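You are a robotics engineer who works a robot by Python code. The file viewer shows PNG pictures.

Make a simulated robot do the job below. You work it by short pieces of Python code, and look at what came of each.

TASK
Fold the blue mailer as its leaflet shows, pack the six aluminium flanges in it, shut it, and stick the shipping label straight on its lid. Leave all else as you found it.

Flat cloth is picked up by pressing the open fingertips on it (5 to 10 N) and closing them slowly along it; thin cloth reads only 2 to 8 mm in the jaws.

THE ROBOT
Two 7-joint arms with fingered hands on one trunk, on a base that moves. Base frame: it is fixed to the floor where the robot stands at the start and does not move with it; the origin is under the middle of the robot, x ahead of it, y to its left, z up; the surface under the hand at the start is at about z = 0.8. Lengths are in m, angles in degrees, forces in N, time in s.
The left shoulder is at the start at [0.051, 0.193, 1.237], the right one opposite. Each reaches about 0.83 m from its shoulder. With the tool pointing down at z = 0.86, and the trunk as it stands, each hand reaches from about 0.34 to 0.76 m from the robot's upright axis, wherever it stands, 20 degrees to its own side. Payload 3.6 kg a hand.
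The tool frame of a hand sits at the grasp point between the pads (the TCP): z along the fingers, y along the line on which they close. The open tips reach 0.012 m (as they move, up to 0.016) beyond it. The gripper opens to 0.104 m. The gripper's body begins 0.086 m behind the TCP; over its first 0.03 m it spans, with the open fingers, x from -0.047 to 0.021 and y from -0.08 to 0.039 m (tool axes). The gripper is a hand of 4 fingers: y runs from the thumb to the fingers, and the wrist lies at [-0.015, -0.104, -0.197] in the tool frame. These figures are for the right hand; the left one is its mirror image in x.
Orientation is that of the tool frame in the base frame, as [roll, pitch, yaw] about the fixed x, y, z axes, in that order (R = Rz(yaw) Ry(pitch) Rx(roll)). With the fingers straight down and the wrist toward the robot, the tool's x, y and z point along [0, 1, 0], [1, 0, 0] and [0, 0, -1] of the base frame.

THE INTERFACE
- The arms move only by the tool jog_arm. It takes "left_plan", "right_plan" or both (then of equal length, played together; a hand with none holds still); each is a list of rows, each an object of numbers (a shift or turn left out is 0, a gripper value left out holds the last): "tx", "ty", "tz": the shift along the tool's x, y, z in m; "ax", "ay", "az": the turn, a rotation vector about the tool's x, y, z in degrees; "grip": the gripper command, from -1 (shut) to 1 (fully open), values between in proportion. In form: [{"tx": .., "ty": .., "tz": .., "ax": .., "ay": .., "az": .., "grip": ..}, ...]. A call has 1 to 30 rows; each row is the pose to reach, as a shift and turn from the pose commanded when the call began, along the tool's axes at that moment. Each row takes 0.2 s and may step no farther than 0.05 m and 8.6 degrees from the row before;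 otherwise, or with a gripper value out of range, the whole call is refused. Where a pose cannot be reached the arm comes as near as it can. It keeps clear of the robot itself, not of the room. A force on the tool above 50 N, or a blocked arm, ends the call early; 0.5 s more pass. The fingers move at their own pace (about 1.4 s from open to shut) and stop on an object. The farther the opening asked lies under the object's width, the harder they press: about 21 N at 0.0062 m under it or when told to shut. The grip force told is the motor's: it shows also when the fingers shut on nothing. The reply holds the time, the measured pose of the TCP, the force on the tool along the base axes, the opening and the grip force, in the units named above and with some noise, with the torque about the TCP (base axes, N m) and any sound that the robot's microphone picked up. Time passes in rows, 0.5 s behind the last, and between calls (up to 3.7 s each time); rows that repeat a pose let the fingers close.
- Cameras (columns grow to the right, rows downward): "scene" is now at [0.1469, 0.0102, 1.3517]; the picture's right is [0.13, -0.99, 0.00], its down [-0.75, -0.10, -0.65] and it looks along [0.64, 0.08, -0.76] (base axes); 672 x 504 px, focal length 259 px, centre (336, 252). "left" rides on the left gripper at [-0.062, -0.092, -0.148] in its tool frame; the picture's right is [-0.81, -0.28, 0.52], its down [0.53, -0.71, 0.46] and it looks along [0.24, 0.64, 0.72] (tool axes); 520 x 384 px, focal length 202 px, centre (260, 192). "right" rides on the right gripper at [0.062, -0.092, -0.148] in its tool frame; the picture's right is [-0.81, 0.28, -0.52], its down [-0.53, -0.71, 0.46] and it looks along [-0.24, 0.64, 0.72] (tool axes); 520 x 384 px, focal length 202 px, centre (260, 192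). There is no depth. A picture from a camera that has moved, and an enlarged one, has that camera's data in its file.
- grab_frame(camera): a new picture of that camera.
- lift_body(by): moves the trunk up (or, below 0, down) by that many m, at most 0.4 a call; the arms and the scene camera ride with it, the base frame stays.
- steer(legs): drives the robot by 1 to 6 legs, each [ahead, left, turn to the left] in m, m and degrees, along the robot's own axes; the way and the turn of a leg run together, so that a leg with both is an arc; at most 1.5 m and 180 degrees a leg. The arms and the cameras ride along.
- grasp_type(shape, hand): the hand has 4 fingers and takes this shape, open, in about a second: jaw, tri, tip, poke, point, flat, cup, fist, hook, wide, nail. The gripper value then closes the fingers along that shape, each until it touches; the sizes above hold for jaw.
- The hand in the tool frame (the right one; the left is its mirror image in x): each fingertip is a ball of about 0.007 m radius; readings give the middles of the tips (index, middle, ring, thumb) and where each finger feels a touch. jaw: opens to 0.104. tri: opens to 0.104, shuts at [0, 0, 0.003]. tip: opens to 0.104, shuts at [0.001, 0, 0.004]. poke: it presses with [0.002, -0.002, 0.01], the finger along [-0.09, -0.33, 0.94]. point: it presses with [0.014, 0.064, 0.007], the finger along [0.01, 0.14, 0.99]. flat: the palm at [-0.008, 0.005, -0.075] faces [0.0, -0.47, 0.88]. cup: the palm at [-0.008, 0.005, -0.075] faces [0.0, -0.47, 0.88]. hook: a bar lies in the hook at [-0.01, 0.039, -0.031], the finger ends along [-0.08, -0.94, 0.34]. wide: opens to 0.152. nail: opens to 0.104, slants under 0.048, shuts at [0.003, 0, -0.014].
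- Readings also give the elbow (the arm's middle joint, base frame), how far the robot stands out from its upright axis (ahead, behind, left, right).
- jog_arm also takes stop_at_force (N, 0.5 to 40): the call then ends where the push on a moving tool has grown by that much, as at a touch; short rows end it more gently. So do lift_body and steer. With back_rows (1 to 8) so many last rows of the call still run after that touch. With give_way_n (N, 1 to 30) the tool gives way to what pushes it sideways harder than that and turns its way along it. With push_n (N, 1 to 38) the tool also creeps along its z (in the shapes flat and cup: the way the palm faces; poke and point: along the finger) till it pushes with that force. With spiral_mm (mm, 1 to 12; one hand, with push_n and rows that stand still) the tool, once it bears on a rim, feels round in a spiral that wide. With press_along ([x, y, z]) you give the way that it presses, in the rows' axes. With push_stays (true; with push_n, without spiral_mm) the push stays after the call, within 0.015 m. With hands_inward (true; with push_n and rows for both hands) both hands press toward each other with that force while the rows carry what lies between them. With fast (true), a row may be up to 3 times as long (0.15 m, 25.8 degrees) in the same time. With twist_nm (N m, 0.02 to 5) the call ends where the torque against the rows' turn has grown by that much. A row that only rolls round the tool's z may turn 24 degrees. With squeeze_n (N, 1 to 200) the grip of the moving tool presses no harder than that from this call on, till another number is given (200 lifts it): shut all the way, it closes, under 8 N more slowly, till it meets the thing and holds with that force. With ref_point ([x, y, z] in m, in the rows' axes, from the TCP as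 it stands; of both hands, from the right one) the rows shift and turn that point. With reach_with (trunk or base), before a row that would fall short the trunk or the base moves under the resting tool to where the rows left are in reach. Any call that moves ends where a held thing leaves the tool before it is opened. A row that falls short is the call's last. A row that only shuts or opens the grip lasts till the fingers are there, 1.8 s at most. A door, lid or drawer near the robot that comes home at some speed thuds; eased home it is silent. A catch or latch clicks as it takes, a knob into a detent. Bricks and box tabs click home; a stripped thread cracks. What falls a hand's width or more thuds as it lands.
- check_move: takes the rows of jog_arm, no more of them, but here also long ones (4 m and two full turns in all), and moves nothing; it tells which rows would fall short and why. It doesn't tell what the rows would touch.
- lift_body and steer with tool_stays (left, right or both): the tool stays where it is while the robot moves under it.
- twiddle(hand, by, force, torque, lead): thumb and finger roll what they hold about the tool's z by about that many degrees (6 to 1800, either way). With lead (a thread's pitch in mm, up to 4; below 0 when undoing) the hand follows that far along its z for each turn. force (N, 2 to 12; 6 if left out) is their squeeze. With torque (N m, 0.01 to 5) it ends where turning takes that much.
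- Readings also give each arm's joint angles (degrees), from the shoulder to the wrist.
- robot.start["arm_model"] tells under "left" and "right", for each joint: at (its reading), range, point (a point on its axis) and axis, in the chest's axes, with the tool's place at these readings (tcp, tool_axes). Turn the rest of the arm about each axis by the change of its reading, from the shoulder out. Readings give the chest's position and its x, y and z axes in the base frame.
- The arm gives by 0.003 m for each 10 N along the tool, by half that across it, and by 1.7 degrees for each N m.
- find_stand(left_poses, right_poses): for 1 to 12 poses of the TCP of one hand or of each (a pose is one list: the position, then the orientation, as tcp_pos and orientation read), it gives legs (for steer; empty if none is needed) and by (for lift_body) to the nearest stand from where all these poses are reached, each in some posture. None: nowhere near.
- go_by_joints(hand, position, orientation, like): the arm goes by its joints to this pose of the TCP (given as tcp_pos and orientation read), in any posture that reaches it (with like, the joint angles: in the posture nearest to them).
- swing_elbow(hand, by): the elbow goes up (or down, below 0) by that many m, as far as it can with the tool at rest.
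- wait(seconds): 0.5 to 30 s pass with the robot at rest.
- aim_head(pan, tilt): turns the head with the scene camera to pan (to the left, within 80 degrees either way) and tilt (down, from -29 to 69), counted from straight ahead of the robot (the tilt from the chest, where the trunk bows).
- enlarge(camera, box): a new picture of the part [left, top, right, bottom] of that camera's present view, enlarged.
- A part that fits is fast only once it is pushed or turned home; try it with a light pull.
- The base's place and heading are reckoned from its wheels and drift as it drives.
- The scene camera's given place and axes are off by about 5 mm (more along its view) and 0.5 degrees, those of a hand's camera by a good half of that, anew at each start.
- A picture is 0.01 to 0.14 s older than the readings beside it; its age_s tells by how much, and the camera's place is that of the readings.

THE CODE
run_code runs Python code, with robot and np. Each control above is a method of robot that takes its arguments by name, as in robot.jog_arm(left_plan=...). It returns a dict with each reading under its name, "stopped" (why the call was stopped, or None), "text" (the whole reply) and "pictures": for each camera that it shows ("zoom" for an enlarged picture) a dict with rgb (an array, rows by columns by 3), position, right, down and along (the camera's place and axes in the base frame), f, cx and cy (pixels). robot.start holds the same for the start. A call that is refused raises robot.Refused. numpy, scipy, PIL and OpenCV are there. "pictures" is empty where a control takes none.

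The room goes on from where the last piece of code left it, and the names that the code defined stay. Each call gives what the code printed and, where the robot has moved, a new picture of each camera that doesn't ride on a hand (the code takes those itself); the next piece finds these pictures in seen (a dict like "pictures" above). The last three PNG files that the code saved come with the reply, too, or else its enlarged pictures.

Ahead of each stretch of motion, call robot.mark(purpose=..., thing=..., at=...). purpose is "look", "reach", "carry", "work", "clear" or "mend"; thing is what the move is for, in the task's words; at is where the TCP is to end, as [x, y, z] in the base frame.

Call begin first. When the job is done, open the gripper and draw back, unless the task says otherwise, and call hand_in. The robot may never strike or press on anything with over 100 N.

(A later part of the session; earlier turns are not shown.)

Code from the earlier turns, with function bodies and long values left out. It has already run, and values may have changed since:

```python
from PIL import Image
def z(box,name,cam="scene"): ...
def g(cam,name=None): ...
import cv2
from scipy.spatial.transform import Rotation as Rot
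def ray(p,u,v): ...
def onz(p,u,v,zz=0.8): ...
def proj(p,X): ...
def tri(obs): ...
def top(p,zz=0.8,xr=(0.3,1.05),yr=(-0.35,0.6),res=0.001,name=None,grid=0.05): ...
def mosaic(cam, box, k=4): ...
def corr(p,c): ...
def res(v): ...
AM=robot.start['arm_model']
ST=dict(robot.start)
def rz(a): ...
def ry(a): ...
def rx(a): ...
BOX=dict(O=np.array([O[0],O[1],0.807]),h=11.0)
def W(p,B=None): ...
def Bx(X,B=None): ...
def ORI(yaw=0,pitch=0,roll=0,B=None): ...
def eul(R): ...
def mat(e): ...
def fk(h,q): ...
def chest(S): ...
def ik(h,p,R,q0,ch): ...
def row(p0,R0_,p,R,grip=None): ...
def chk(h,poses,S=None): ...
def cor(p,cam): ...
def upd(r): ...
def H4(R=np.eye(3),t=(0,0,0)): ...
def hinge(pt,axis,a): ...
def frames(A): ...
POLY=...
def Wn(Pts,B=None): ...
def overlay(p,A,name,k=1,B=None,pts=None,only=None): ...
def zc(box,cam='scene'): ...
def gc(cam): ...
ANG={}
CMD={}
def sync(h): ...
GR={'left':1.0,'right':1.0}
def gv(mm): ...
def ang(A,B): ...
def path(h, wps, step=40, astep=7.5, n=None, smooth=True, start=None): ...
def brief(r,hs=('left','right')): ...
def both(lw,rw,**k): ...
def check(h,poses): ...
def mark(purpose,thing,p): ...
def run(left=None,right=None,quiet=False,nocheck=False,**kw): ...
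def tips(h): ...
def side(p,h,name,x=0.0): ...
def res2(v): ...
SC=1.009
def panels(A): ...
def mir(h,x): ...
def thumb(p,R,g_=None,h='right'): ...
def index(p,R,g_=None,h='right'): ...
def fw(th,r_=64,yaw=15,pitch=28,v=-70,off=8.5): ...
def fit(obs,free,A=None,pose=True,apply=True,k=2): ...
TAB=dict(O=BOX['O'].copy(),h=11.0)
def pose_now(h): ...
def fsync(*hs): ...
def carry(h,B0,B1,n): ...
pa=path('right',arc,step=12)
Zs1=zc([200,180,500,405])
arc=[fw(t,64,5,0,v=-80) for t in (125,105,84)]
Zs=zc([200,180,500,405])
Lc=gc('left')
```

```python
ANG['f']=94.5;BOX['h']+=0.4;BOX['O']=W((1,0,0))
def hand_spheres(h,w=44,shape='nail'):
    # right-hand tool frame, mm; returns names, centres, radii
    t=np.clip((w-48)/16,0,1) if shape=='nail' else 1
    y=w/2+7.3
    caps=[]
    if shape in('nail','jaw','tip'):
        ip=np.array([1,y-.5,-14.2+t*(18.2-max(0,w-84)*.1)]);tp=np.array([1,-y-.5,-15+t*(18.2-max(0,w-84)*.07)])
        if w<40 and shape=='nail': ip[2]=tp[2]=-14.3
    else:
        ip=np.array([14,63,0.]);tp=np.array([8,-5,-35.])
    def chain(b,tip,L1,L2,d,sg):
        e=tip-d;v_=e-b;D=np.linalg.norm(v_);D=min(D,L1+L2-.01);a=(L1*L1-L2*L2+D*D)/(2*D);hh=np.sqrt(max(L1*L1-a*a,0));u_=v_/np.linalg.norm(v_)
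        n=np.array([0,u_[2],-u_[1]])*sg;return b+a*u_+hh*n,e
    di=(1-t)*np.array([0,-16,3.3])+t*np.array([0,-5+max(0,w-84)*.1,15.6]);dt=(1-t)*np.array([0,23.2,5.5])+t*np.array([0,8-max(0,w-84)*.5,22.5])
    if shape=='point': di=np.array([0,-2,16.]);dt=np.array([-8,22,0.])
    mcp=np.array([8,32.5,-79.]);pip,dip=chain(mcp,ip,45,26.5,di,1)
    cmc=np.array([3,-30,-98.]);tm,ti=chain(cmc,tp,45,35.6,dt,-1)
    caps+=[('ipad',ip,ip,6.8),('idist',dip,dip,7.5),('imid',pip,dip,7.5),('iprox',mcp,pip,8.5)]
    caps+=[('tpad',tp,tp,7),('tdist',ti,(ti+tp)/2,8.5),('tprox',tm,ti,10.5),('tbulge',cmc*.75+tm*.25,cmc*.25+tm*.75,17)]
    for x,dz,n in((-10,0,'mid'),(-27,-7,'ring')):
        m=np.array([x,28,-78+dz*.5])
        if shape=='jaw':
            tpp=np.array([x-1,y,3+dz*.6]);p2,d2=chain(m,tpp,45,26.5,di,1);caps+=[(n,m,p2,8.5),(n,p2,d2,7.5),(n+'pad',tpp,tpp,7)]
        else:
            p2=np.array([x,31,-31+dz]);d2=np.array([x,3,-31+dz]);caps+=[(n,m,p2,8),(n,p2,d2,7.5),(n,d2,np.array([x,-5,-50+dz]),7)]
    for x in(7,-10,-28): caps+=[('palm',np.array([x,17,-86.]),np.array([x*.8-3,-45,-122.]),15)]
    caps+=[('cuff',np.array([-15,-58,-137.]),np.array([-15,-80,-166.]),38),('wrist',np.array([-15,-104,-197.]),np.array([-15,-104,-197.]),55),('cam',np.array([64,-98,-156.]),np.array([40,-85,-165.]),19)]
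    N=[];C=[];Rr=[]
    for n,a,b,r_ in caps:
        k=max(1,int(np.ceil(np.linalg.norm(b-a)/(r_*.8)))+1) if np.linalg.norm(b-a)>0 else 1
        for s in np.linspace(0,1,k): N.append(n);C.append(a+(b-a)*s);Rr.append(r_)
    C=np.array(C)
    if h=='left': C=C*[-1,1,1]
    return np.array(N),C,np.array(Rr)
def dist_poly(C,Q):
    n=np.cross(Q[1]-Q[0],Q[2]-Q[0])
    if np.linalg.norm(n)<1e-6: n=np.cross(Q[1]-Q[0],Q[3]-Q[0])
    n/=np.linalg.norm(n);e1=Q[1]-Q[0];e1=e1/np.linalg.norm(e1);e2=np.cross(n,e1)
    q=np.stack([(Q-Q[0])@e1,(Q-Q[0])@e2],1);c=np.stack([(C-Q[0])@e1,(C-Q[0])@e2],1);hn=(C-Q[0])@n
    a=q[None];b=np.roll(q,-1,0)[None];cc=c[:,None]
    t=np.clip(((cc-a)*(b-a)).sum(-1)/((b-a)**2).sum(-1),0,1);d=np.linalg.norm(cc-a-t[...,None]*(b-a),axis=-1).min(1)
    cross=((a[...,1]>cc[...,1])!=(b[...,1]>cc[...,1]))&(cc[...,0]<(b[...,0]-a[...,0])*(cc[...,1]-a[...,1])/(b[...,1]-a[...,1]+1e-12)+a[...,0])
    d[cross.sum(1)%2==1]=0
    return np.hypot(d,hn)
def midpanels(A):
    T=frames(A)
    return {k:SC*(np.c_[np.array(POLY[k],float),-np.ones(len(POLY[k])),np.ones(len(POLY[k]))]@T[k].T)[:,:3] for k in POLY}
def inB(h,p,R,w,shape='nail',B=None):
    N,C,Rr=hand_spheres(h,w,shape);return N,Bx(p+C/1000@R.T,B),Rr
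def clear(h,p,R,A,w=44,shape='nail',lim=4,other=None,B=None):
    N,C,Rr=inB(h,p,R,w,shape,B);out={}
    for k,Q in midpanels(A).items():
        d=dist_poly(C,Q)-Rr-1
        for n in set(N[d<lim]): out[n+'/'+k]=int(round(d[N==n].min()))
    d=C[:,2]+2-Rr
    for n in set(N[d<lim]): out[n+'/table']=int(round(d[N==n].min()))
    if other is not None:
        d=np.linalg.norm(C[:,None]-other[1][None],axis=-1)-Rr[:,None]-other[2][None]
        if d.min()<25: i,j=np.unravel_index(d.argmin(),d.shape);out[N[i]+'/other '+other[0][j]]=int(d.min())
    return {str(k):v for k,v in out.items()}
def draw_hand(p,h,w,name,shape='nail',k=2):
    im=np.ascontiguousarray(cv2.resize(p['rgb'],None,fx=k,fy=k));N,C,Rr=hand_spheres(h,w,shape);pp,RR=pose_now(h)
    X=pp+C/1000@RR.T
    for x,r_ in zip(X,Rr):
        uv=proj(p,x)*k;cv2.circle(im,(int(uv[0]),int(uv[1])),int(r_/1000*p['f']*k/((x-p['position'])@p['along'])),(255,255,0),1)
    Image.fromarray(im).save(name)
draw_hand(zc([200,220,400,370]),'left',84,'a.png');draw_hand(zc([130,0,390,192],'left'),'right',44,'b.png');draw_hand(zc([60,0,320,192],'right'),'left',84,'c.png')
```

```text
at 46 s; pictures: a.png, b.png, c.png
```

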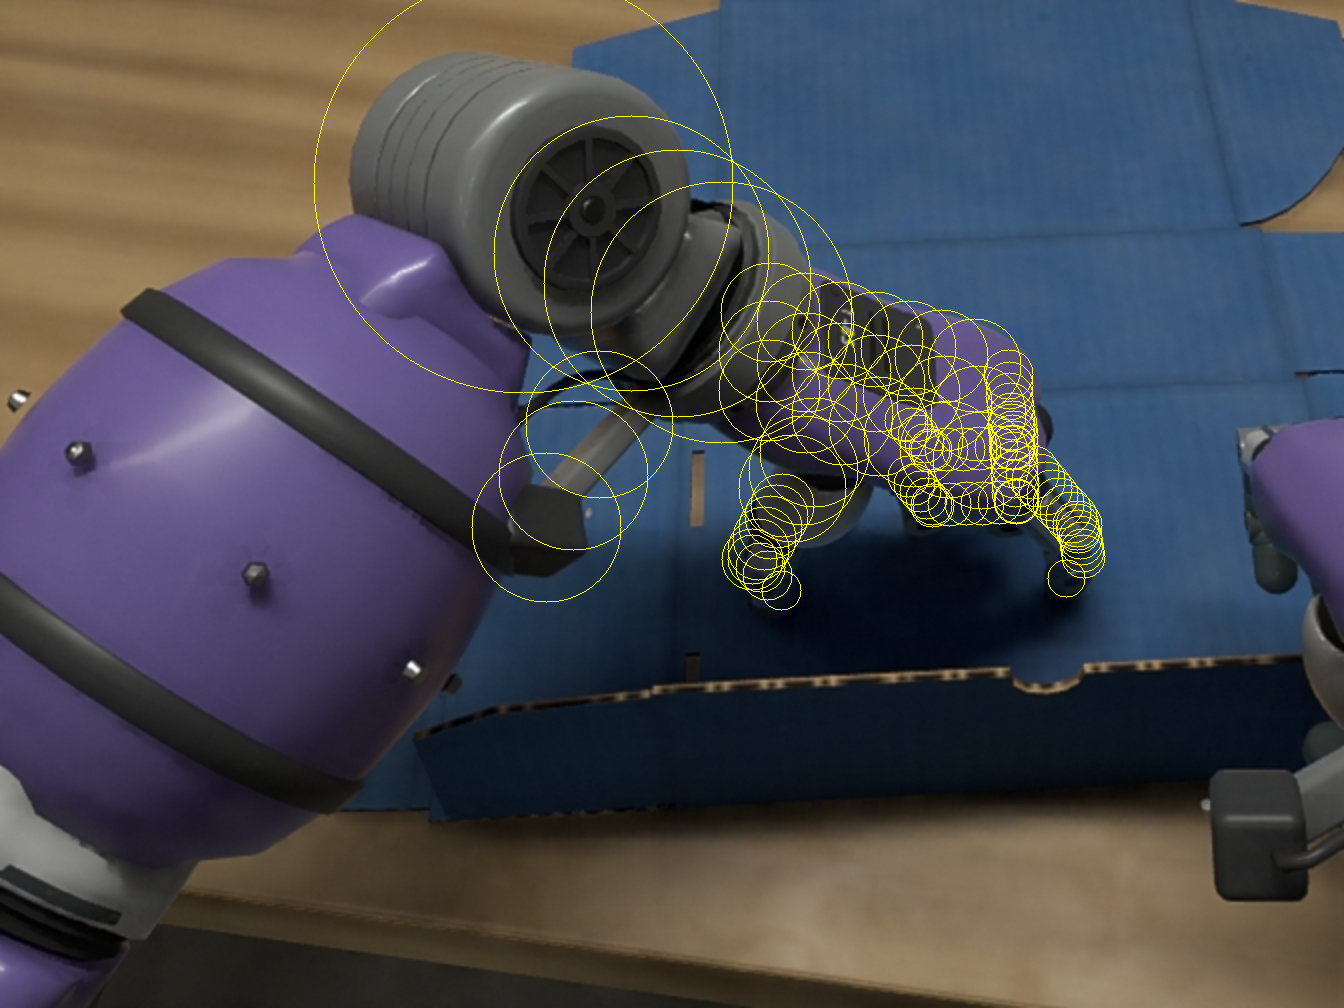

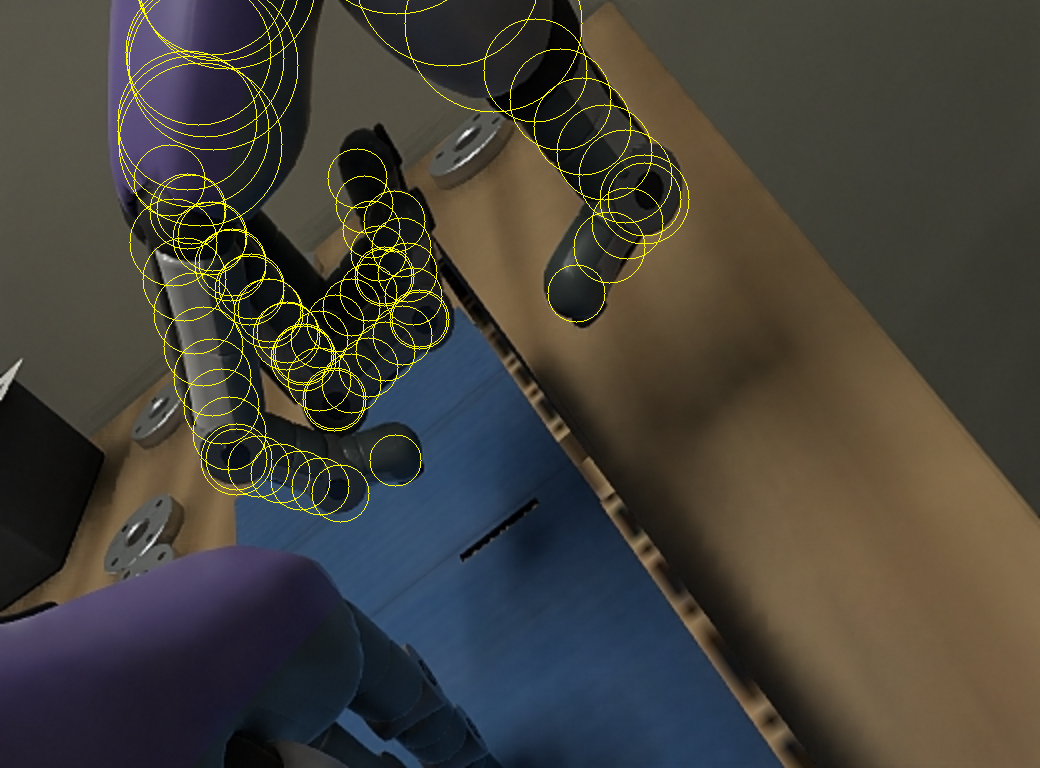

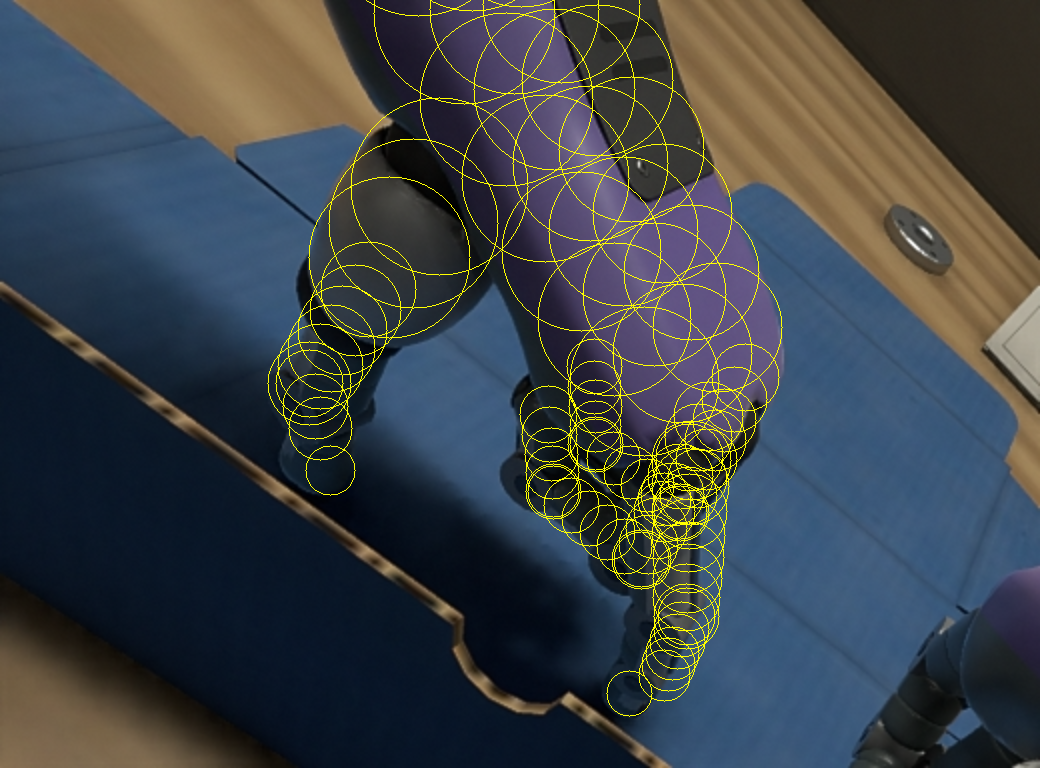

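```python
from scipy.optimize import minimize
BP=dict(O=W((-28,18,0),TAB),h=11.0)
def frame_from(zdir,ydir):
    z_=np.array(zdir,float);z_/=np.linalg.norm(z_);y_=np.array(ydir,float);y_=y_-z_*(y_@z_);y_/=np.linalg.norm(y_)
    return np.stack([np.cross(y_,z_),y_,z_],1)
def onpanel(A,pn,u,v,off):
    return SC*(frames(A)[pn]@np.array([u,v,-1-off/SC,1.]))[:3]
def shoulder(h,B=None):
    c,A=chest(ST);return Bx(c+A@np.array(AM[h]['point'][1]),B)
hold=(W((-36,5,9),BP),ORI(70,B=BP));HO=inB('right',*hold,84,B=BP)
def lidang(b):
    for l in range(0,-70,-2):
        Q=midpanels({'b':b,'l':l})
        if min((dist_poly(HO[1],Q[k])-HO[2]).min() for k in('l','t','wR','wL'))>0: return l
print([(b,lidang(b)) for b in(90,100,110,120,135)],clear('right',*hold,{'f':94,'b':135,'l':lidang(135)},84,B=BP))
def optpose(h,pt,name,A,Rprev,w,shape='nail',allow=(),other=None,B=None,marg=5,wprev=0.15,rmax=565,Rpref=None,wpref=0):
    N,C,Rr=hand_spheres(h,w,shape);c0=C[N==name][0];Q=midpanels(A);sh=shoulder(h,B)
    def cost(x):
        R=Rot.from_rotvec(x).as_matrix()@Rprev;X=pt+(C-c0)@R.T;s=0
        for k,q in Q.items():
            d=dist_poly(X,q)-Rr-1;mg=np.full(len(N),float(marg))
            for a_,b_,m_ in allow:
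                if k in b_: mg[np.isin(N,a_)]=m_
            s+=(np.clip(mg-d,0,None)**2).sum()
        mg=np.where(np.isin(N,['ipad','idist','imid','tpad','tdist']),0,marg+5);s+=(np.clip(mg-(X[:,2]+2-Rr),0,None)**2).sum()
        if other is not None:
            d=(np.linalg.norm(X[:,None]-other[1][None],axis=-1)-Rr[:,None]-other[2][None]).min(1);s+=(np.clip(18-d,0,None)**2).sum()
        wr=X[N=='wrist'][0];dd=np.linalg.norm(wr-sh);s+=max(0,dd-rmax)**2+max(0,265-dd)**2+max(0,95-wr[2])**2
        if Rpref is not None: s+=wpref*ang(R,Rpref)**2
        return s+wprev*np.degrees(np.linalg.norm(x))**2
    o=minimize(cost,np.zeros(3),method='Nelder-Mead',options=dict(initial_simplex=np.r_[np.zeros((1,3)),np.eye(3)*.2],xatol=2e-3,fatol=.05))
    R=Rot.from_rotvec(o.x).as_matrix()@Rprev
    Bq=B or BOX;Rw=rz(Bq['h'])@R
    return W(pt,B)-Rw@c0/1000,Rw,R,o.fun
def scoopR(az,al):
    a,e=np.radians(az),np.radians(al);return frame_from((np.cos(a)*np.cos(e),np.sin(a)*np.cos(e),-np.sin(e)),(0,0,-1))
Rp=scoopR(-50,24);q=np.array([50,20,-10,70,60,-50,-150.])
for th,r_,v_ in [(5,104,135),(10,95,118),(20,84,108),(30,78,106),(45,70,106),(60,66,106),(75,66,106),(90,66,106),(105,66,106),(120,66,106),(135,66,106)]:
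    A={'f':94,'b':th,'l':lidang(th),'eBL':min(10,th/3) if th<85 else 0,'wL':8}
    pt=onpanel(A,'b',77+r_,v_,8)
    p,Rw,Rp,c=optpose('left',pt,'ipad',A,Rp,104,allow=[(['ipad','idist'],['b','l','eBL','wL'],-2),(['imid','iprox'],['b','l','eBL','wL'],0)],other=HO,B=BP,wprev=.03)
    q,e,pts=ik('left',p,Rw,q,chest(ST))
    print(th,round(c),'z',np.round(Rp[:,2],2),'y',np.round(Rp[:,1],2),clear('left',p,Rw,A,104,other=HO,B=BP,lim=2),np.round(q),round(e),np.round(Bx(pts[5],BP)),np.round(Bx(pts[3],BP)))
```

```text
[(90, 0), (100, 0), (110, 0), (120, -16), (135, -36)] {'tpad/base': -1, 'ipad/base': -2, 'tbulge/f': 2, 'wrist/l': 3, 'wrist/t': 1, 'tpad/table': 1, 'ipad/table': 0}
5 23 z [ 0.56 -0.67 -0.49] y [-0.31  0.37 -0.87] {'imid/wL': 0, 'idist/wL': 0, 'imid/table': 0, 'idist/table': 0, 'ipad/table': -5} [ 116.   33. -137.   87.   90.  -22. -172.] 13 [ 94. 186. 237.] [-67. 323. 435.]
10 11 z [ 0.6  -0.77 -0.21] y [-0.15  0.16 -0.98] {'imid/wL': -1, 'idist/wL': 1, 'ipad/wL': 2} [ 117.   37. -147.   89.   43.    6. -128.] 0 [ 65. 237. 210.] [-79. 343. 437.]
20 9 z [ 0.37 -0.92 -0.14] y [-0.14  0.1  -0.99] {'ipad/l': 0, 'iprox/eBL': 0, 'imid/eBL': -1, 'idist/eBL': 2, 'imid/wL': -1, 'idist/wL': 0, 'ipad/wL': 0} [ 116.   36. -147.   79.   17.   28. -111.] 0 [ 95. 270. 211.] [-79. 343. 431.]
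30 3 z [ 0.21 -0.97 -0.11] y [-0.14  0.08 -0.99] {'imid/b': 2, 'idist/b': 2, 'ipad/b': 1, 'ipad/l': 0, 'iprox/eBL': 1, 'imid/eBL': 0, 'idist/eBL': 0, 'imid/wL': 1, 'idist/wL': 2, 'ipad/wL': 0} [ 115.   35. -147.   73.   12.   41. -111.] 0 [116. 284. 216.] [-75. 337. 427.]
45 2 z [ 0.1  -0.99 -0.04] y [-0.15  0.03 -0.99] {'ipad/b': 0, 'ipad/l': 1, 'iprox/eBL': 0, 'imid/eBL': 0, 'idist/eBL': 1, 'ipad/wL': 2} [ 114.   36. -147.   70.   12.   50. -116.] 0 [121. 298. 216.] [-77. 339. 424.]
60 0 z [ 0.1  -0.99 -0.03] y [-0.1   0.02 -1.  ] {'ipad/b': 0, 'iprox/eBL': 0, 'imid/eBL': 0, 'idist/eBL': 0} [ 117.   40. -147.   78.   12.   45. -119.] 0 [ 97. 300. 223.] [-90. 358. 436.]
75 5 z [ 0.14 -0.98  0.11] y [ 0.08 -0.1  -0.99] {'imid/b': 2, 'idist/b': 2, 'ipad/b': 0, 'iprox/eBL': 0, 'imid/eBL': 0, 'idist/eBL': 0} [ 116.   48. -147.   87.   24.   40. -142.] 0 [ 46. 317. 201.] [-117.  390.  428.]
90 114 z [ 0.85 -0.51  0.13] y [ 0.17  0.03 -0.98] {'imid/b': -4, 'idist/b': -4, 'ipad/b': 0, 'imid/eBL': -4, 'idist/eBL': -4} [ 109.   49. -145.  126.  -33.  -55.  -65.] 0 [-120.  191.  198.] [-126.  396.  402.]
105 435 z [ 0.98 -0.21  0.06] y [ 0.02 -0.17 -0.98] {'imid/b': -1, 'idist/b': -1, 'ipad/b': 0, 'imid/eBL': 1, 'idist/eBL': 1, 'tprox/wL': -9} [ 109.   46. -142.  132.  -19.  -65.  -51.] 0 [-133.  161.  218.] [-113.  383.  402.]
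120 409 z [ 1.   -0.04  0.08] y [ 0.07 -0.25 -0.97] {'imid/b': -1, 'idist/b': -1, 'ipad/b': 0, 'imid/l': 0, 'idist/l': 0, 'tdist/wL': 2, 'tprox/wL': -8, 'imid/wL': 0, 'idist/wL': 0} [ 103.   42. -140.  133.  -19.  -79.  -43.] 0 [-159.  139.  207.] [-103.  366.  377.]
135 442 z [ 0.99 -0.11  0.06] y [ 0.01 -0.41 -0.91] {'imid/b': -3, 'idist/b': -3, 'ipad/b': 0, 'imid/l': -3, 'idist/l': -3, 'imid/eBL': 1, 'idist/eBL': 1, 'tdist/wL': 2, 'tprox/wL': -8, 'imid/wL': -3, 'idist/wL': -3} [ 104.   50. -145.  132.  -32.  -66.  -33.] 0 [-165.  181.  195.] [-132.  398.  383.]
at 46 s; pictures: none, as the robot has not moved
```

```python
Rp=scoopR(-50,24);q=np.array([50,20,-10,70,60,-50,120.])
PL=[]
for th,r_,v_,thh,tilt in [(5,104,135,0,0),(10,95,118,5,0),(20,84,108,15,0),(30,78,106,25,5),(45,70,106,40,10),(60,66,106,55,20),(75,66,106,70,25),(90,66,106,80,30),(105,66,106,90,35),(120,66,106,95,40),(135,66,106,100,45)]:
    A={'f':94,'b':th,'l':lidang(th),'eBL':min(10,th/3) if th<85 else 0,'wL':8}
    pt=onpanel(A,'b',77+r_,v_,8)
    t=np.radians(thh);tl=np.radians(tilt);nrm=np.array([np.sin(t),0,-np.cos(t)]);rad=np.array([np.cos(t),0,np.sin(t)])
    Rpref=frame_from(np.array([0,-1,0])*np.cos(tl)-rad*np.sin(tl)+nrm*.1,nrm) if th>=30 else scoopR(-50-th*1.2,24-th*.6)
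    p,Rw,Rp,c=optpose('left',pt,'ipad',A,Rpref,104,allow=[(['ipad','idist'],['b','l','eBL','wL'],-2),(['imid','iprox'],['b','l','eBL','wL'],0)],other=HO,B=BP,wprev=.06,rmax=580)
    q,e,pts=ik('left',p,Rw,q,chest(ST));PL.append((p,Rw))
    print(th,round(c),'z',np.round(Rp[:,2],2),'y',np.round(Rp[:,1],2),clear('left',p,Rw,A,104,other=HO,B=BP,lim=0),np.round(q),round(e),np.round(Bx(pts[5],BP)),np.round(Bx(pts[3],BP)))
```

```text
5 25 z [ 0.5  -0.73 -0.46] y [-0.26  0.39 -0.89] {'imid/table': -1, 'idist/table': -1, 'ipad/table': -5} [ 51.  17. -14.  80.  40. -87. 137.] 0 [113. 211. 237.] [-168.  254.  186.]
10 3 z [ 0.46 -0.87 -0.2 ] y [-0.1   0.17 -0.98] {'imid/wL': -1} [ 43.  21. -10.  83.  58. -78. 125.] 0 [ 83. 255. 208.] [-203.  278.  174.]
20 2 z [ 0.29 -0.95 -0.12] y [-0.04  0.12 -0.99] {'imid/wL': -1} [ 45.  22.  -9.  79.  67. -83. 112.] 0 [ 93. 274. 207.] [-195.  283.  181.]
30 0 z [-0.03 -0.99 -0.11] y [ 0.43  0.09 -0.9 ] {'imid/wL': 0} [ 41.  24.  -7.  82.  73. -80.  77.] 0 [ 72. 292. 194.] [-217.  295.  175.]
45 0 z [-0.07 -0.98 -0.19] y [ 0.65  0.1  -0.75] {} [ 32.  26.  -5.  93.  73. -73.  66.] 0 [ 28. 289. 193.] [-259.  306.  164.]
60 0 z [-0.11 -0.94 -0.34] y [ 0.83  0.09 -0.54] {} [ 26.  28.  -4. 101.  70. -68.  52.] 0 [ -4. 283. 196.] [-290.  313.  160.]
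75 0 z [-0.06 -0.92 -0.39] y [ 0.95  0.07 -0.3 ] {'iprox/wL': 0} [ 17.  28.  -2. 106.  75. -57.  36.] 0 [-45. 286. 174.] [-333.  318.  158.]
90 2 z [-0.04 -0.9  -0.43] y [ 0.99  0.02 -0.14] {'iprox/wL': 0} [ 12.  29.  -1. 107.  80. -51.  21.] 0 [-70. 290. 161.] [-357.  321.  160.]
105 4 z [ 0.01 -0.87 -0.49] y [ 1.   -0.01  0.03] {'iprox/wL': 0} [  6.  29.  -0. 108.  86. -46.   5.] 0 [-96. 291. 143.] [-383.  321.  163.]
120 41 z [-0.18 -0.89 -0.42] y [ 0.98 -0.13 -0.16] {} [ 10.  31.   1. 105.  88. -59.  13.] 0 [-74. 311. 157.] [-362.  331.  166.]
135 87 z [-0.   -0.94 -0.35] y [ 0.96  0.1  -0.27] {} [  0.  30.   1. 114.  80. -46.  29.] 0 [-125.  283.  149.] [-410.  326.  171.]
at 46 s; pictures: none, as the robot has not moved
```

```python
def pad(h,name,pt,R,w,shape='nail',B=None):
    N,C,Rr=hand_spheres(h,w,shape);return (W(pt,B)-R@C[N==name][0]/1000,R,gv(w))
def fkw(h,q):
    c,A=chest(ST);a,b_,_=fk(h,q);return A@a+c,A@b_
fsync('right')
a,b_=pose_now('left');CMD['left']=[a-np.array([0,0,0.0095]),b_]
qL0=np.array(ST['left_joint angles'])
pre=pad('left','ipad',(150,175,90),rz(BP['h'])@scoopR(-48,24),104,B=BP)
qL1,e,_=ik('left',pre[0],pre[1],np.array([51,17,-14,80,40,-87,137.]),chest(ST));print(qL0,qL1,e)
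def mixpose(h,q0,q1,t,p,g_): return (p,fkw(h,q0*(1-t)+q1*t)[1],g_)
lw=[(W((-7,38,50)),CMD['left'][1],gv(90)),mixpose('left',qL0,qL1,.1,W((5,70,105)),1.0),mixpose('left',qL0,qL1,.3,W((40,125,135),BP),1.0),mixpose('left',qL0,qL1,.5,W((80,155,145),BP),1.0)]
rw=[(W((-66,-85,58)),ORI(12),gv(64)),pad('right','ipad',(-50,-100,50),ORI(30),84),pad('right','ipad',(-64,-100,46),ORI(35),84)]
rp=path('right',rw,step=14)
rp+=path('right',[pad('right','ipad',(-66,-103,46),ORI(48,B=BP),84,B=BP)],step=9,start=rp[-1])
lp=path('left',lw,step=25,astep=8.2)
print(len(lp),len(rp),check('left',lp),check('right',rp))
for i in range(0,max(len(lp),len(rp))):
    l_=lp[min(i,len(lp)-1)];r_=rp[min(i,len(rp)-1)]
    print(i,clear('left',l_[0],l_[1],ANG,(l_[2]+1)*52,other=inB('right',r_[0],r_[1],(r_[2]+1)*52)),clear('right',r_[0],r_[1],ANG,(r_[2]+1)*52) if i<8 else '')
print(clear('right',*rp[-1][:2],ANG,84,B=BP))
```

```text
[ 37.9  16.  -24.1  97.9  51.2 -82.5 -51.3] [ 46.3328  23.872   -6.8913 101.6102  45.7998 -97.7667 150.6486] 0.001333707991440227
15 14 every row is in reach every row is in reach
0 {} {}
1 {} {}
2 {} {}
3 {} {}
4 {} {}
5 {} {'imid/f': 2, 'ipad/f': 2, 'mid/f': 0, 'mid/eFR': 2}
6 {} {'imid/f': -7, 'idist/f': -4, 'ipad/f': -6, 'mid/f': 3}
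7 {} {'imid/f': -5, 'idist/f': -5, 'ipad/f': -1}
8 {} 
9 {} 
10 {} 
11 {} 
12 {} 
13 {} 
14 {} 
{'imid/f': -1, 'idist/f': 2, 'ipad/f': 0, 'mid/f': 3, 'mid/eFR': 2}
at 46 s; pictures: scene
```

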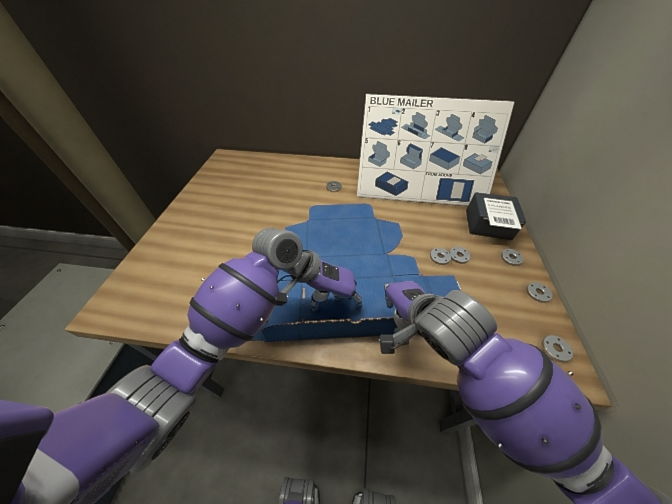

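```python
mark('mend','blue mailer',rp[-1][0])
r=run(left=lp,right=rp)
BOX.update(O=BP['O'].copy(),h=BP['h'])
Zs=zc([200,200,500,425]);Lc=gc('left');Rc=gc('right')
overlay(Zs,ANG,'b.png',2);overlay(Rc,ANG,'c.png',2)
```

```text
> left joints allow a turn about the tool's z of: [110.0, -120.0]
  > right joints allow a turn about the tool's z of: [20.0, -270.0]
left B [ 60.3 156.2 141.7] F [ 0.6 -0.2  0.3] w 0.098 gf 0.0 err [-0.2  1.3 -3.3] 0.9 elb [-187.  368.  196.] {}
right B [-170.5 -103.8   49.9] F [ 0.7 -0.3  0.1] w 0.0823 gf 0.1 err [-1.9 -1.4 -0.1] 0.2 elb [-456. -376.  242.] {}
at 50 s; pictures: scene, b.png, c.png
```

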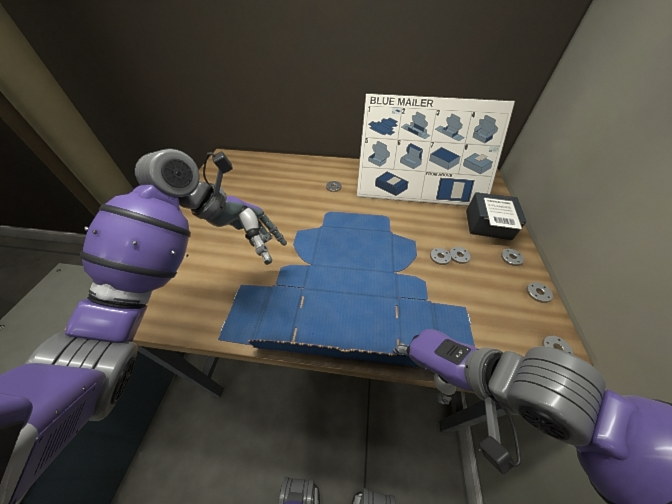

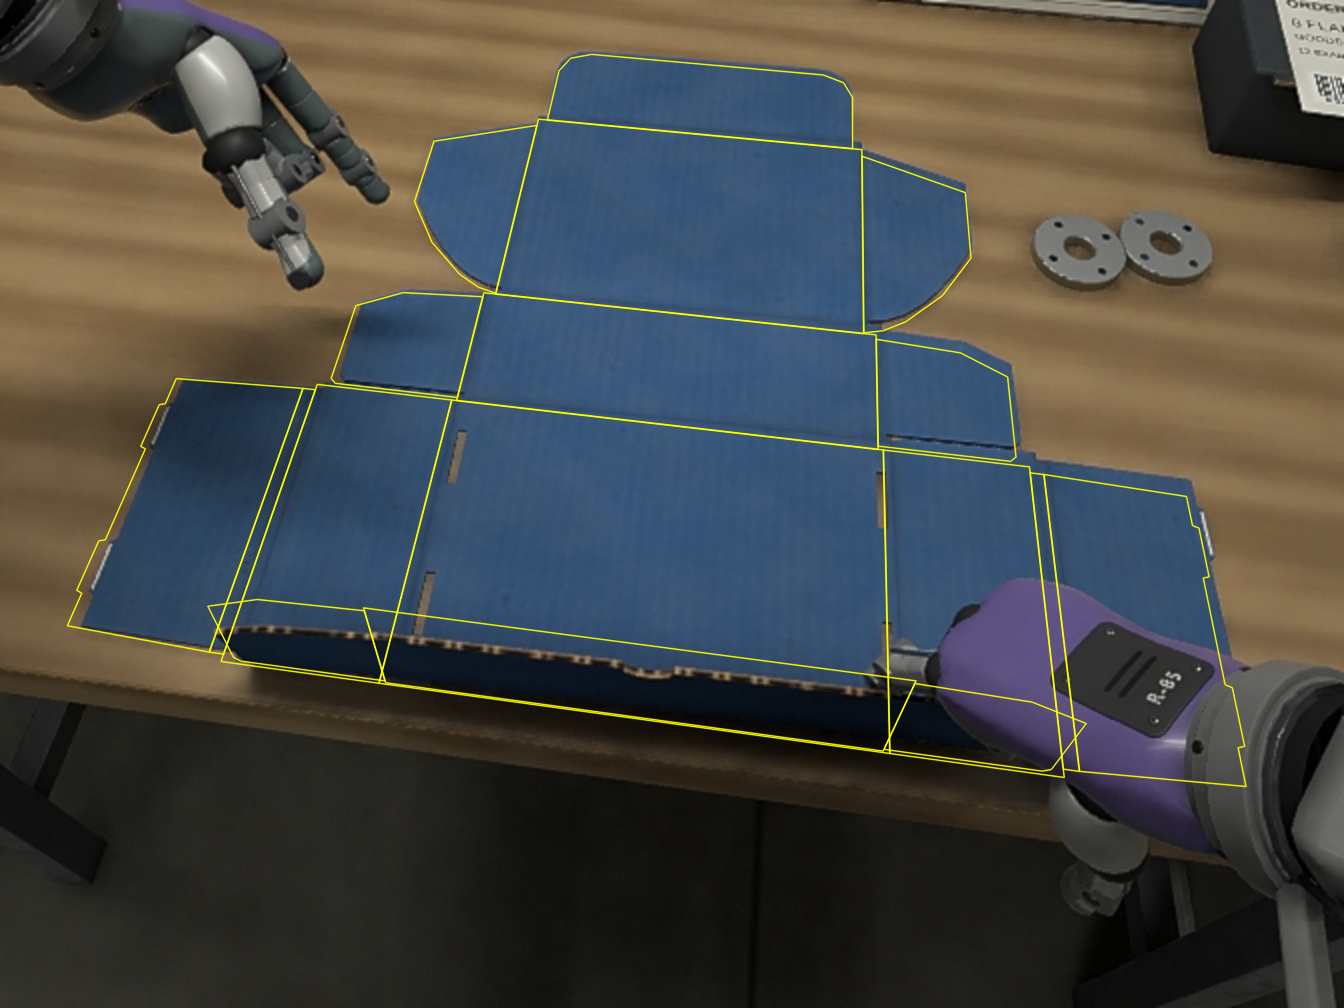

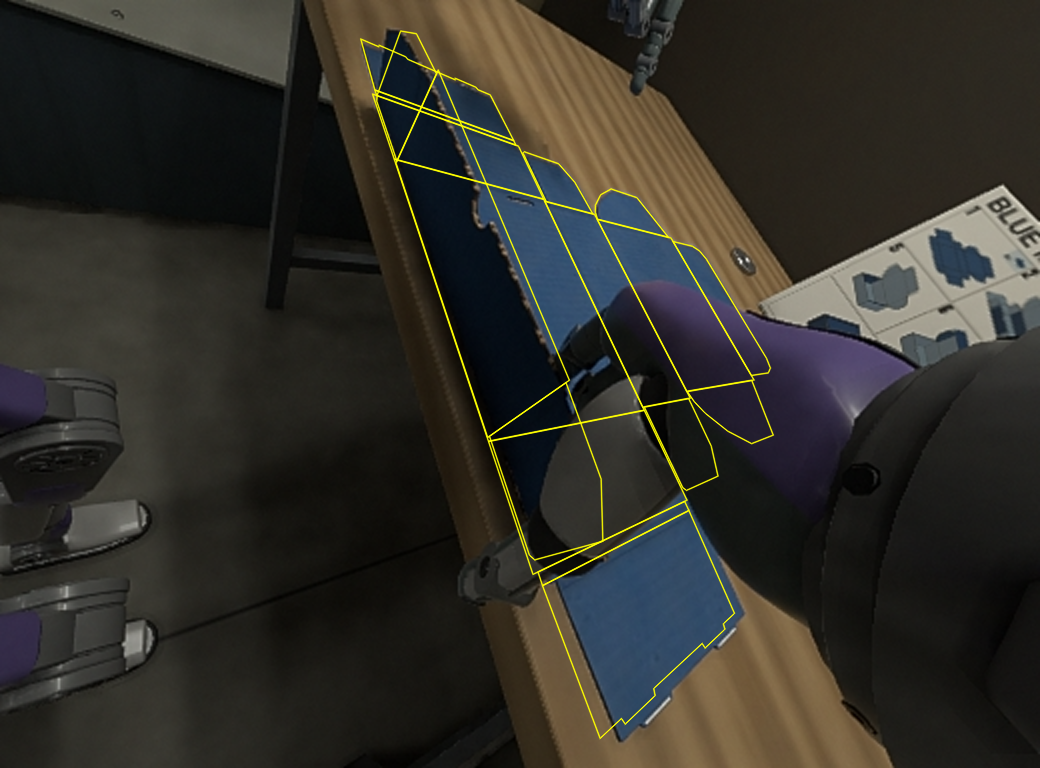

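```python
fit([(Zs,'l',(151.5,-107),(866,323)),(Zs,'eBR',(132.4,-186),(1012,365)),(Zs,'l',(299,-107),(861,143)),(Zs,'iR',(70.3,-271),(1191,479)),(Zs,'iL',(-70.3,271),(83,626)),(Zs,'base',(56,112.8),(458,431)),(Zs,'l',(299,107),(538,117)),(Zs,'wL',(269.5,171.5),(435,140)),(Zs,'wR',(269.5,-171.5),(965,184)),
 (Zs,'f',(-150.5,114),(375,634)),(Zs,'f',(-150.5,11),(623,666))],['f'],A={'f':85})
print(Bx(BOX['O'],TAB))
fsync('left','right')
rw=[pad('right','ipad',(-52,-92,80),ORI(50),84),(W((-62,-85,103)),ORI(58)),(W((-36,-25,100)),ORI(68)),(W((-33,5,55)),ORI(70)),(W((-33,5,16)),ORI(70))]
rp=path('right',rw,step=28)
Rs=rz(BOX['h'])@scoopR(-46,25)
pre=pad('left','ipad',(169,160,14),Rs,104)
qL0=np.array(ST['left_joint angles']);qL1,e,_=ik('left',pre[0],pre[1],np.array([51,17,-14,80,40,-87,137.]),chest(ST));print(qL0,qL1,e)
lw=[mixpose('left',qL0,qL1,.5,(CMD['left'][0]+pre[0])/2+[0,0,.02],1.0),pre]
lp=path('left',lw,step=25,astep=8.2)
print(len(lp),len(rp),check('left',lp),check('right',rp))
for i in range(0,max(len(lp),len(rp))):
    l_=lp[min(i,len(lp)-1)];r_=rp[min(i,len(rp)-1)]
    print(i,clear('left',l_[0],l_[1],ANG,(l_[2]+1)*52,other=inB('right',r_[0],r_[1],(r_[2]+1)*52)),clear('right',r_[0],r_[1],{'f':94},(r_[2]+1)*52))
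```

```text
shift [ 5.1 -5.5  0. ] h 12.12 {'f': np.float64(83.8)} res mm [ 1.2  0.6 -0.3 -0.2  0.1 -0.7 -0.1  0.3 -1.   1.1  0.8 -0.2  0.5 -0.6 -0.1 -0.3 -0.2 -0.6 -0.7  0.7 -0.4 -0.9]
[-22.9284  12.4604   0.    ]
[  45.7   28.9   -5.   100.2   59.2 -100.2   45.5] [ 44.7087  19.8007 -11.6943  90.4732  39.0163 -85.6545 148.9077] 0.0007133861785360486
14 10 every row is in reach every row is in reach
0 {} {}
1 {} {}
2 {} {}
3 {} {}
4 {} {}
5 {} {}
6 {} {}
7 {} {}
8 {} {}
9 {} {}
10 {} {}
11 {} {}
12 {} {}
13 {} {}
at 50 s; pictures: scene
```

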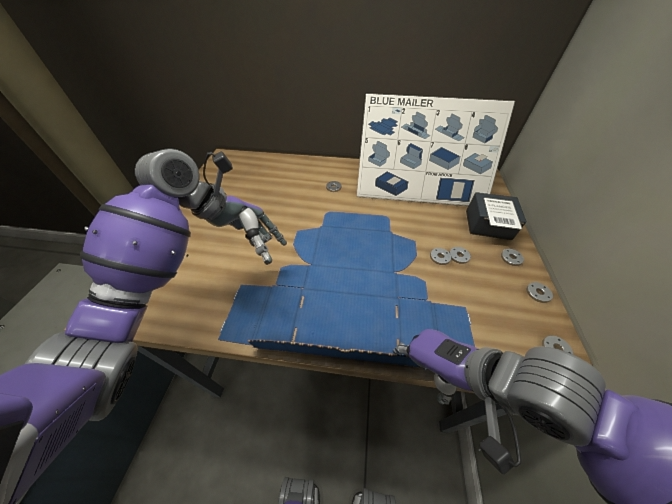

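```python
mark('reach','blue mailer lid',pre[0])
r=run(left=lp,right=rp)
mark('work','blue mailer',W((-33,5,9)))
r=run(right=[(*CMD['right'],GR['right'])]*5,push_n=28,push_stays=True)
print(ST['left_fingertips'],Bx(tips('left')))
Zs=zc([250,240,362,324]);Lc=zc([200,140,330,236],'left');Rc=gc('right')
overlay(Zs,ANG,'a.png',2);overlay(Lc,ANG,'b.png',2);overlay(Rc,ANG,'c.png',2)
```

```text
> left joints allow a turn about the tool's z of: [360.0, -80.0]
  > right joints allow a turn about the tool's z of: [90.0, -190.0]
left B [183.3 143.8  68.1] F [ 0.2 -0.  -0.9] w 0.098 gf 0.1 err [-1.   1.1 -0. ] 0.2 elb [-196.  247.  163.] {}
right B [-31.8   4.2  13.5] F [ 0.   0.2 -0.6] w 0.0823 gf 0.1 err [ 1.2 -0.8 -2.5] 0.5 elb [-224. -333.  177.] {}
  > right joints allow a turn about the tool's z of: [80.0, -190.0]
right B [-30.5   5.6  11.1] F [-0.9 -3.8 29.9] w 0.0858 gf 3.9 err [-0.2 -0.6  9. ] 0.0 elb [-223. -331.  176.] {'mean force': [-0.83, -2.84, 19.53], 'touch': [[0.0031, 0.0527, 0.0111], None, None, [0.0032, -0.0573, 0.0096]]}
[[-0.0003, 0.0578, 0.0021], [0.0087, -0.0041, -0.0469], [0.0247, -0.0073, -0.0548], [0.0003, -0.0595, 0.001]] [[166.0264 159.5505  16.3679]
 [146.9102 166.3442  93.1926]
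 [131.3273 159.4796  99.4136]
 [199.1325 123.7401 123.0565]]
at 55 s; pictures: scene, a.png, b.png, c.png
```

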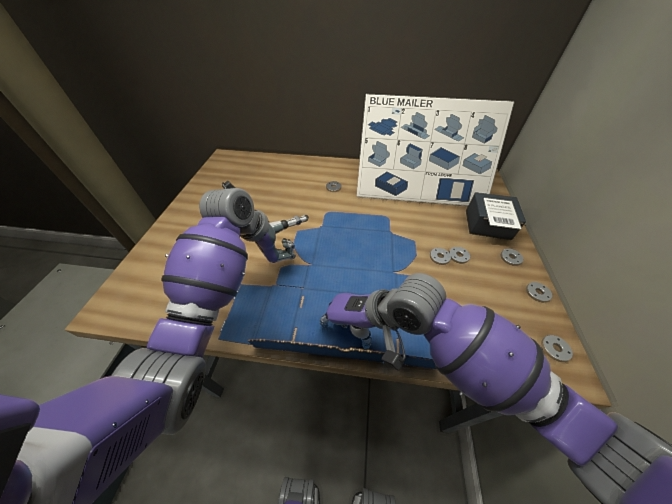

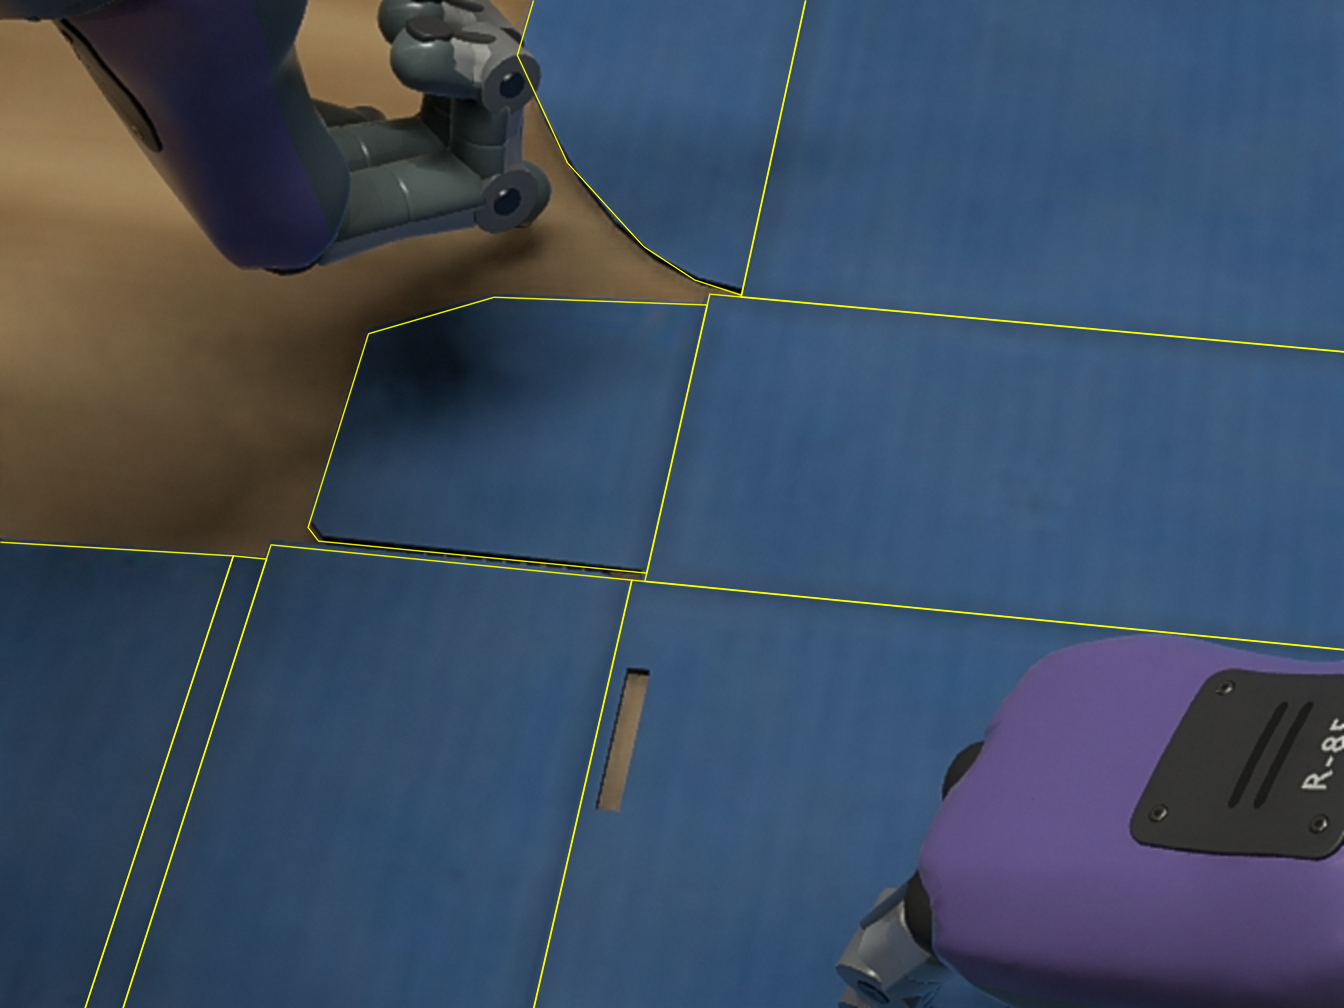

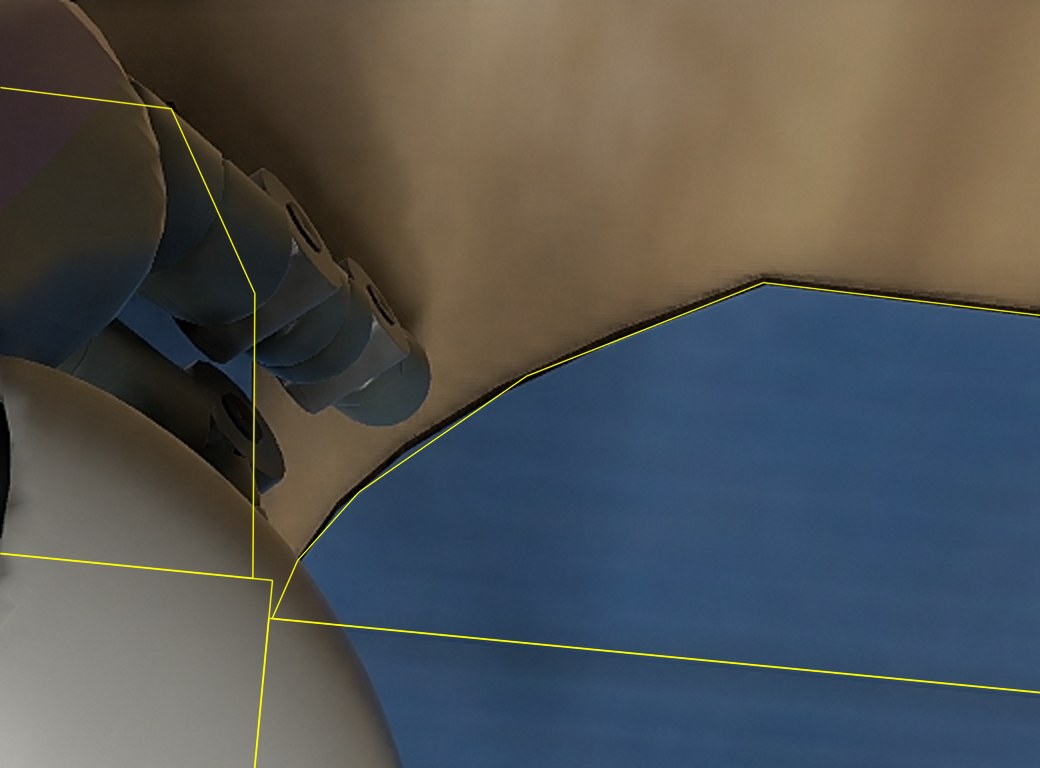

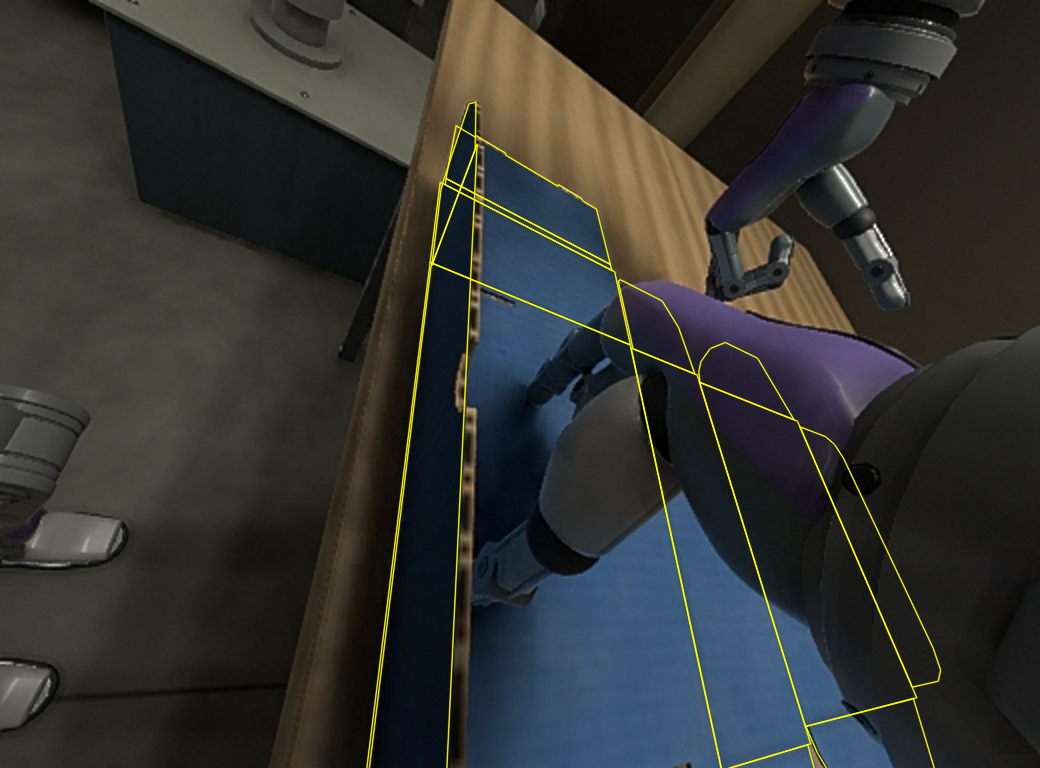

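```python
fsync('left')
p0,Rl=CMD['left']
mark('work','blue mailer lid',p0+[0.02,-0.012,-0.01])
dn=[float(x) for x in Rl.T@np.array([0,0,-1.])]
r=run(left=[(p0,Rl,1.0)]*6,push_n=2.5,press_along=dn)
print(Bx(tips('left'))[0],r.get('right_still pressing with'),ST['right_contact_force'])
```

```text
> left joints allow a turn about the tool's z of: [360.0, -110.0]
left B [181.5 144.7  62.6] F [ 0.5 -0.2 -0.4] w 0.098 gf 0.1 err [0. 0. 0.] 0.0 elb [-199.  246.  163.] {'mean force': [0.37, 0.14, -0.22]}
[166.247  161.3898   9.3687] 28 [0.5, -1.9, 26.7]
at 57 s; pictures: scene
```

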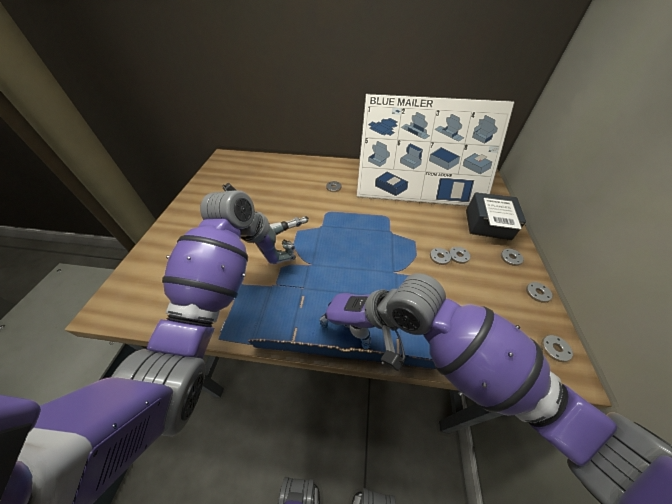

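```python
fsync('left');p0,Rl=CMD['left']
r=run(left=[(p0-[0,0,0.002*i],Rl,1.0) for i in range(1,6)],stop_at_force=2)
print(Bx(tips('left'))[0],ST['left_fingertips'][0],ST['left_ft_torque'])
overlay(zc([200,140,330,236],'left'),ANG,'b.png',2)
```

```text
STOPPED: stopped in row 5 (left hand): the force on the tool changed by as much as was asked; the commanded pose now lies on the row's line, as far along as the tool got
  > left joints allow a turn about the tool's z of: [360.0, -100.0]
  > stopped in row 5 (left hand): the force on the tool changed by as much as was asked; the commanded pose now lies on the row's line, as far along as the tool got
left B [181.2 144.1  58.7] F [ 1.  -0.4  1. ] w 0.0973 gf 0.0 err [0. 0. 0.] 0.0 elb [-200.  246.  164.] {'touch': [[-0.0036, 0.0638, 0.0075], None, None, None]}
[165.5987 159.4749   5.7961] [0.0008, 0.0572, 0.0026] [0.05, 0.0, 0.01]
at 58 s; pictures: scene, b.png
```

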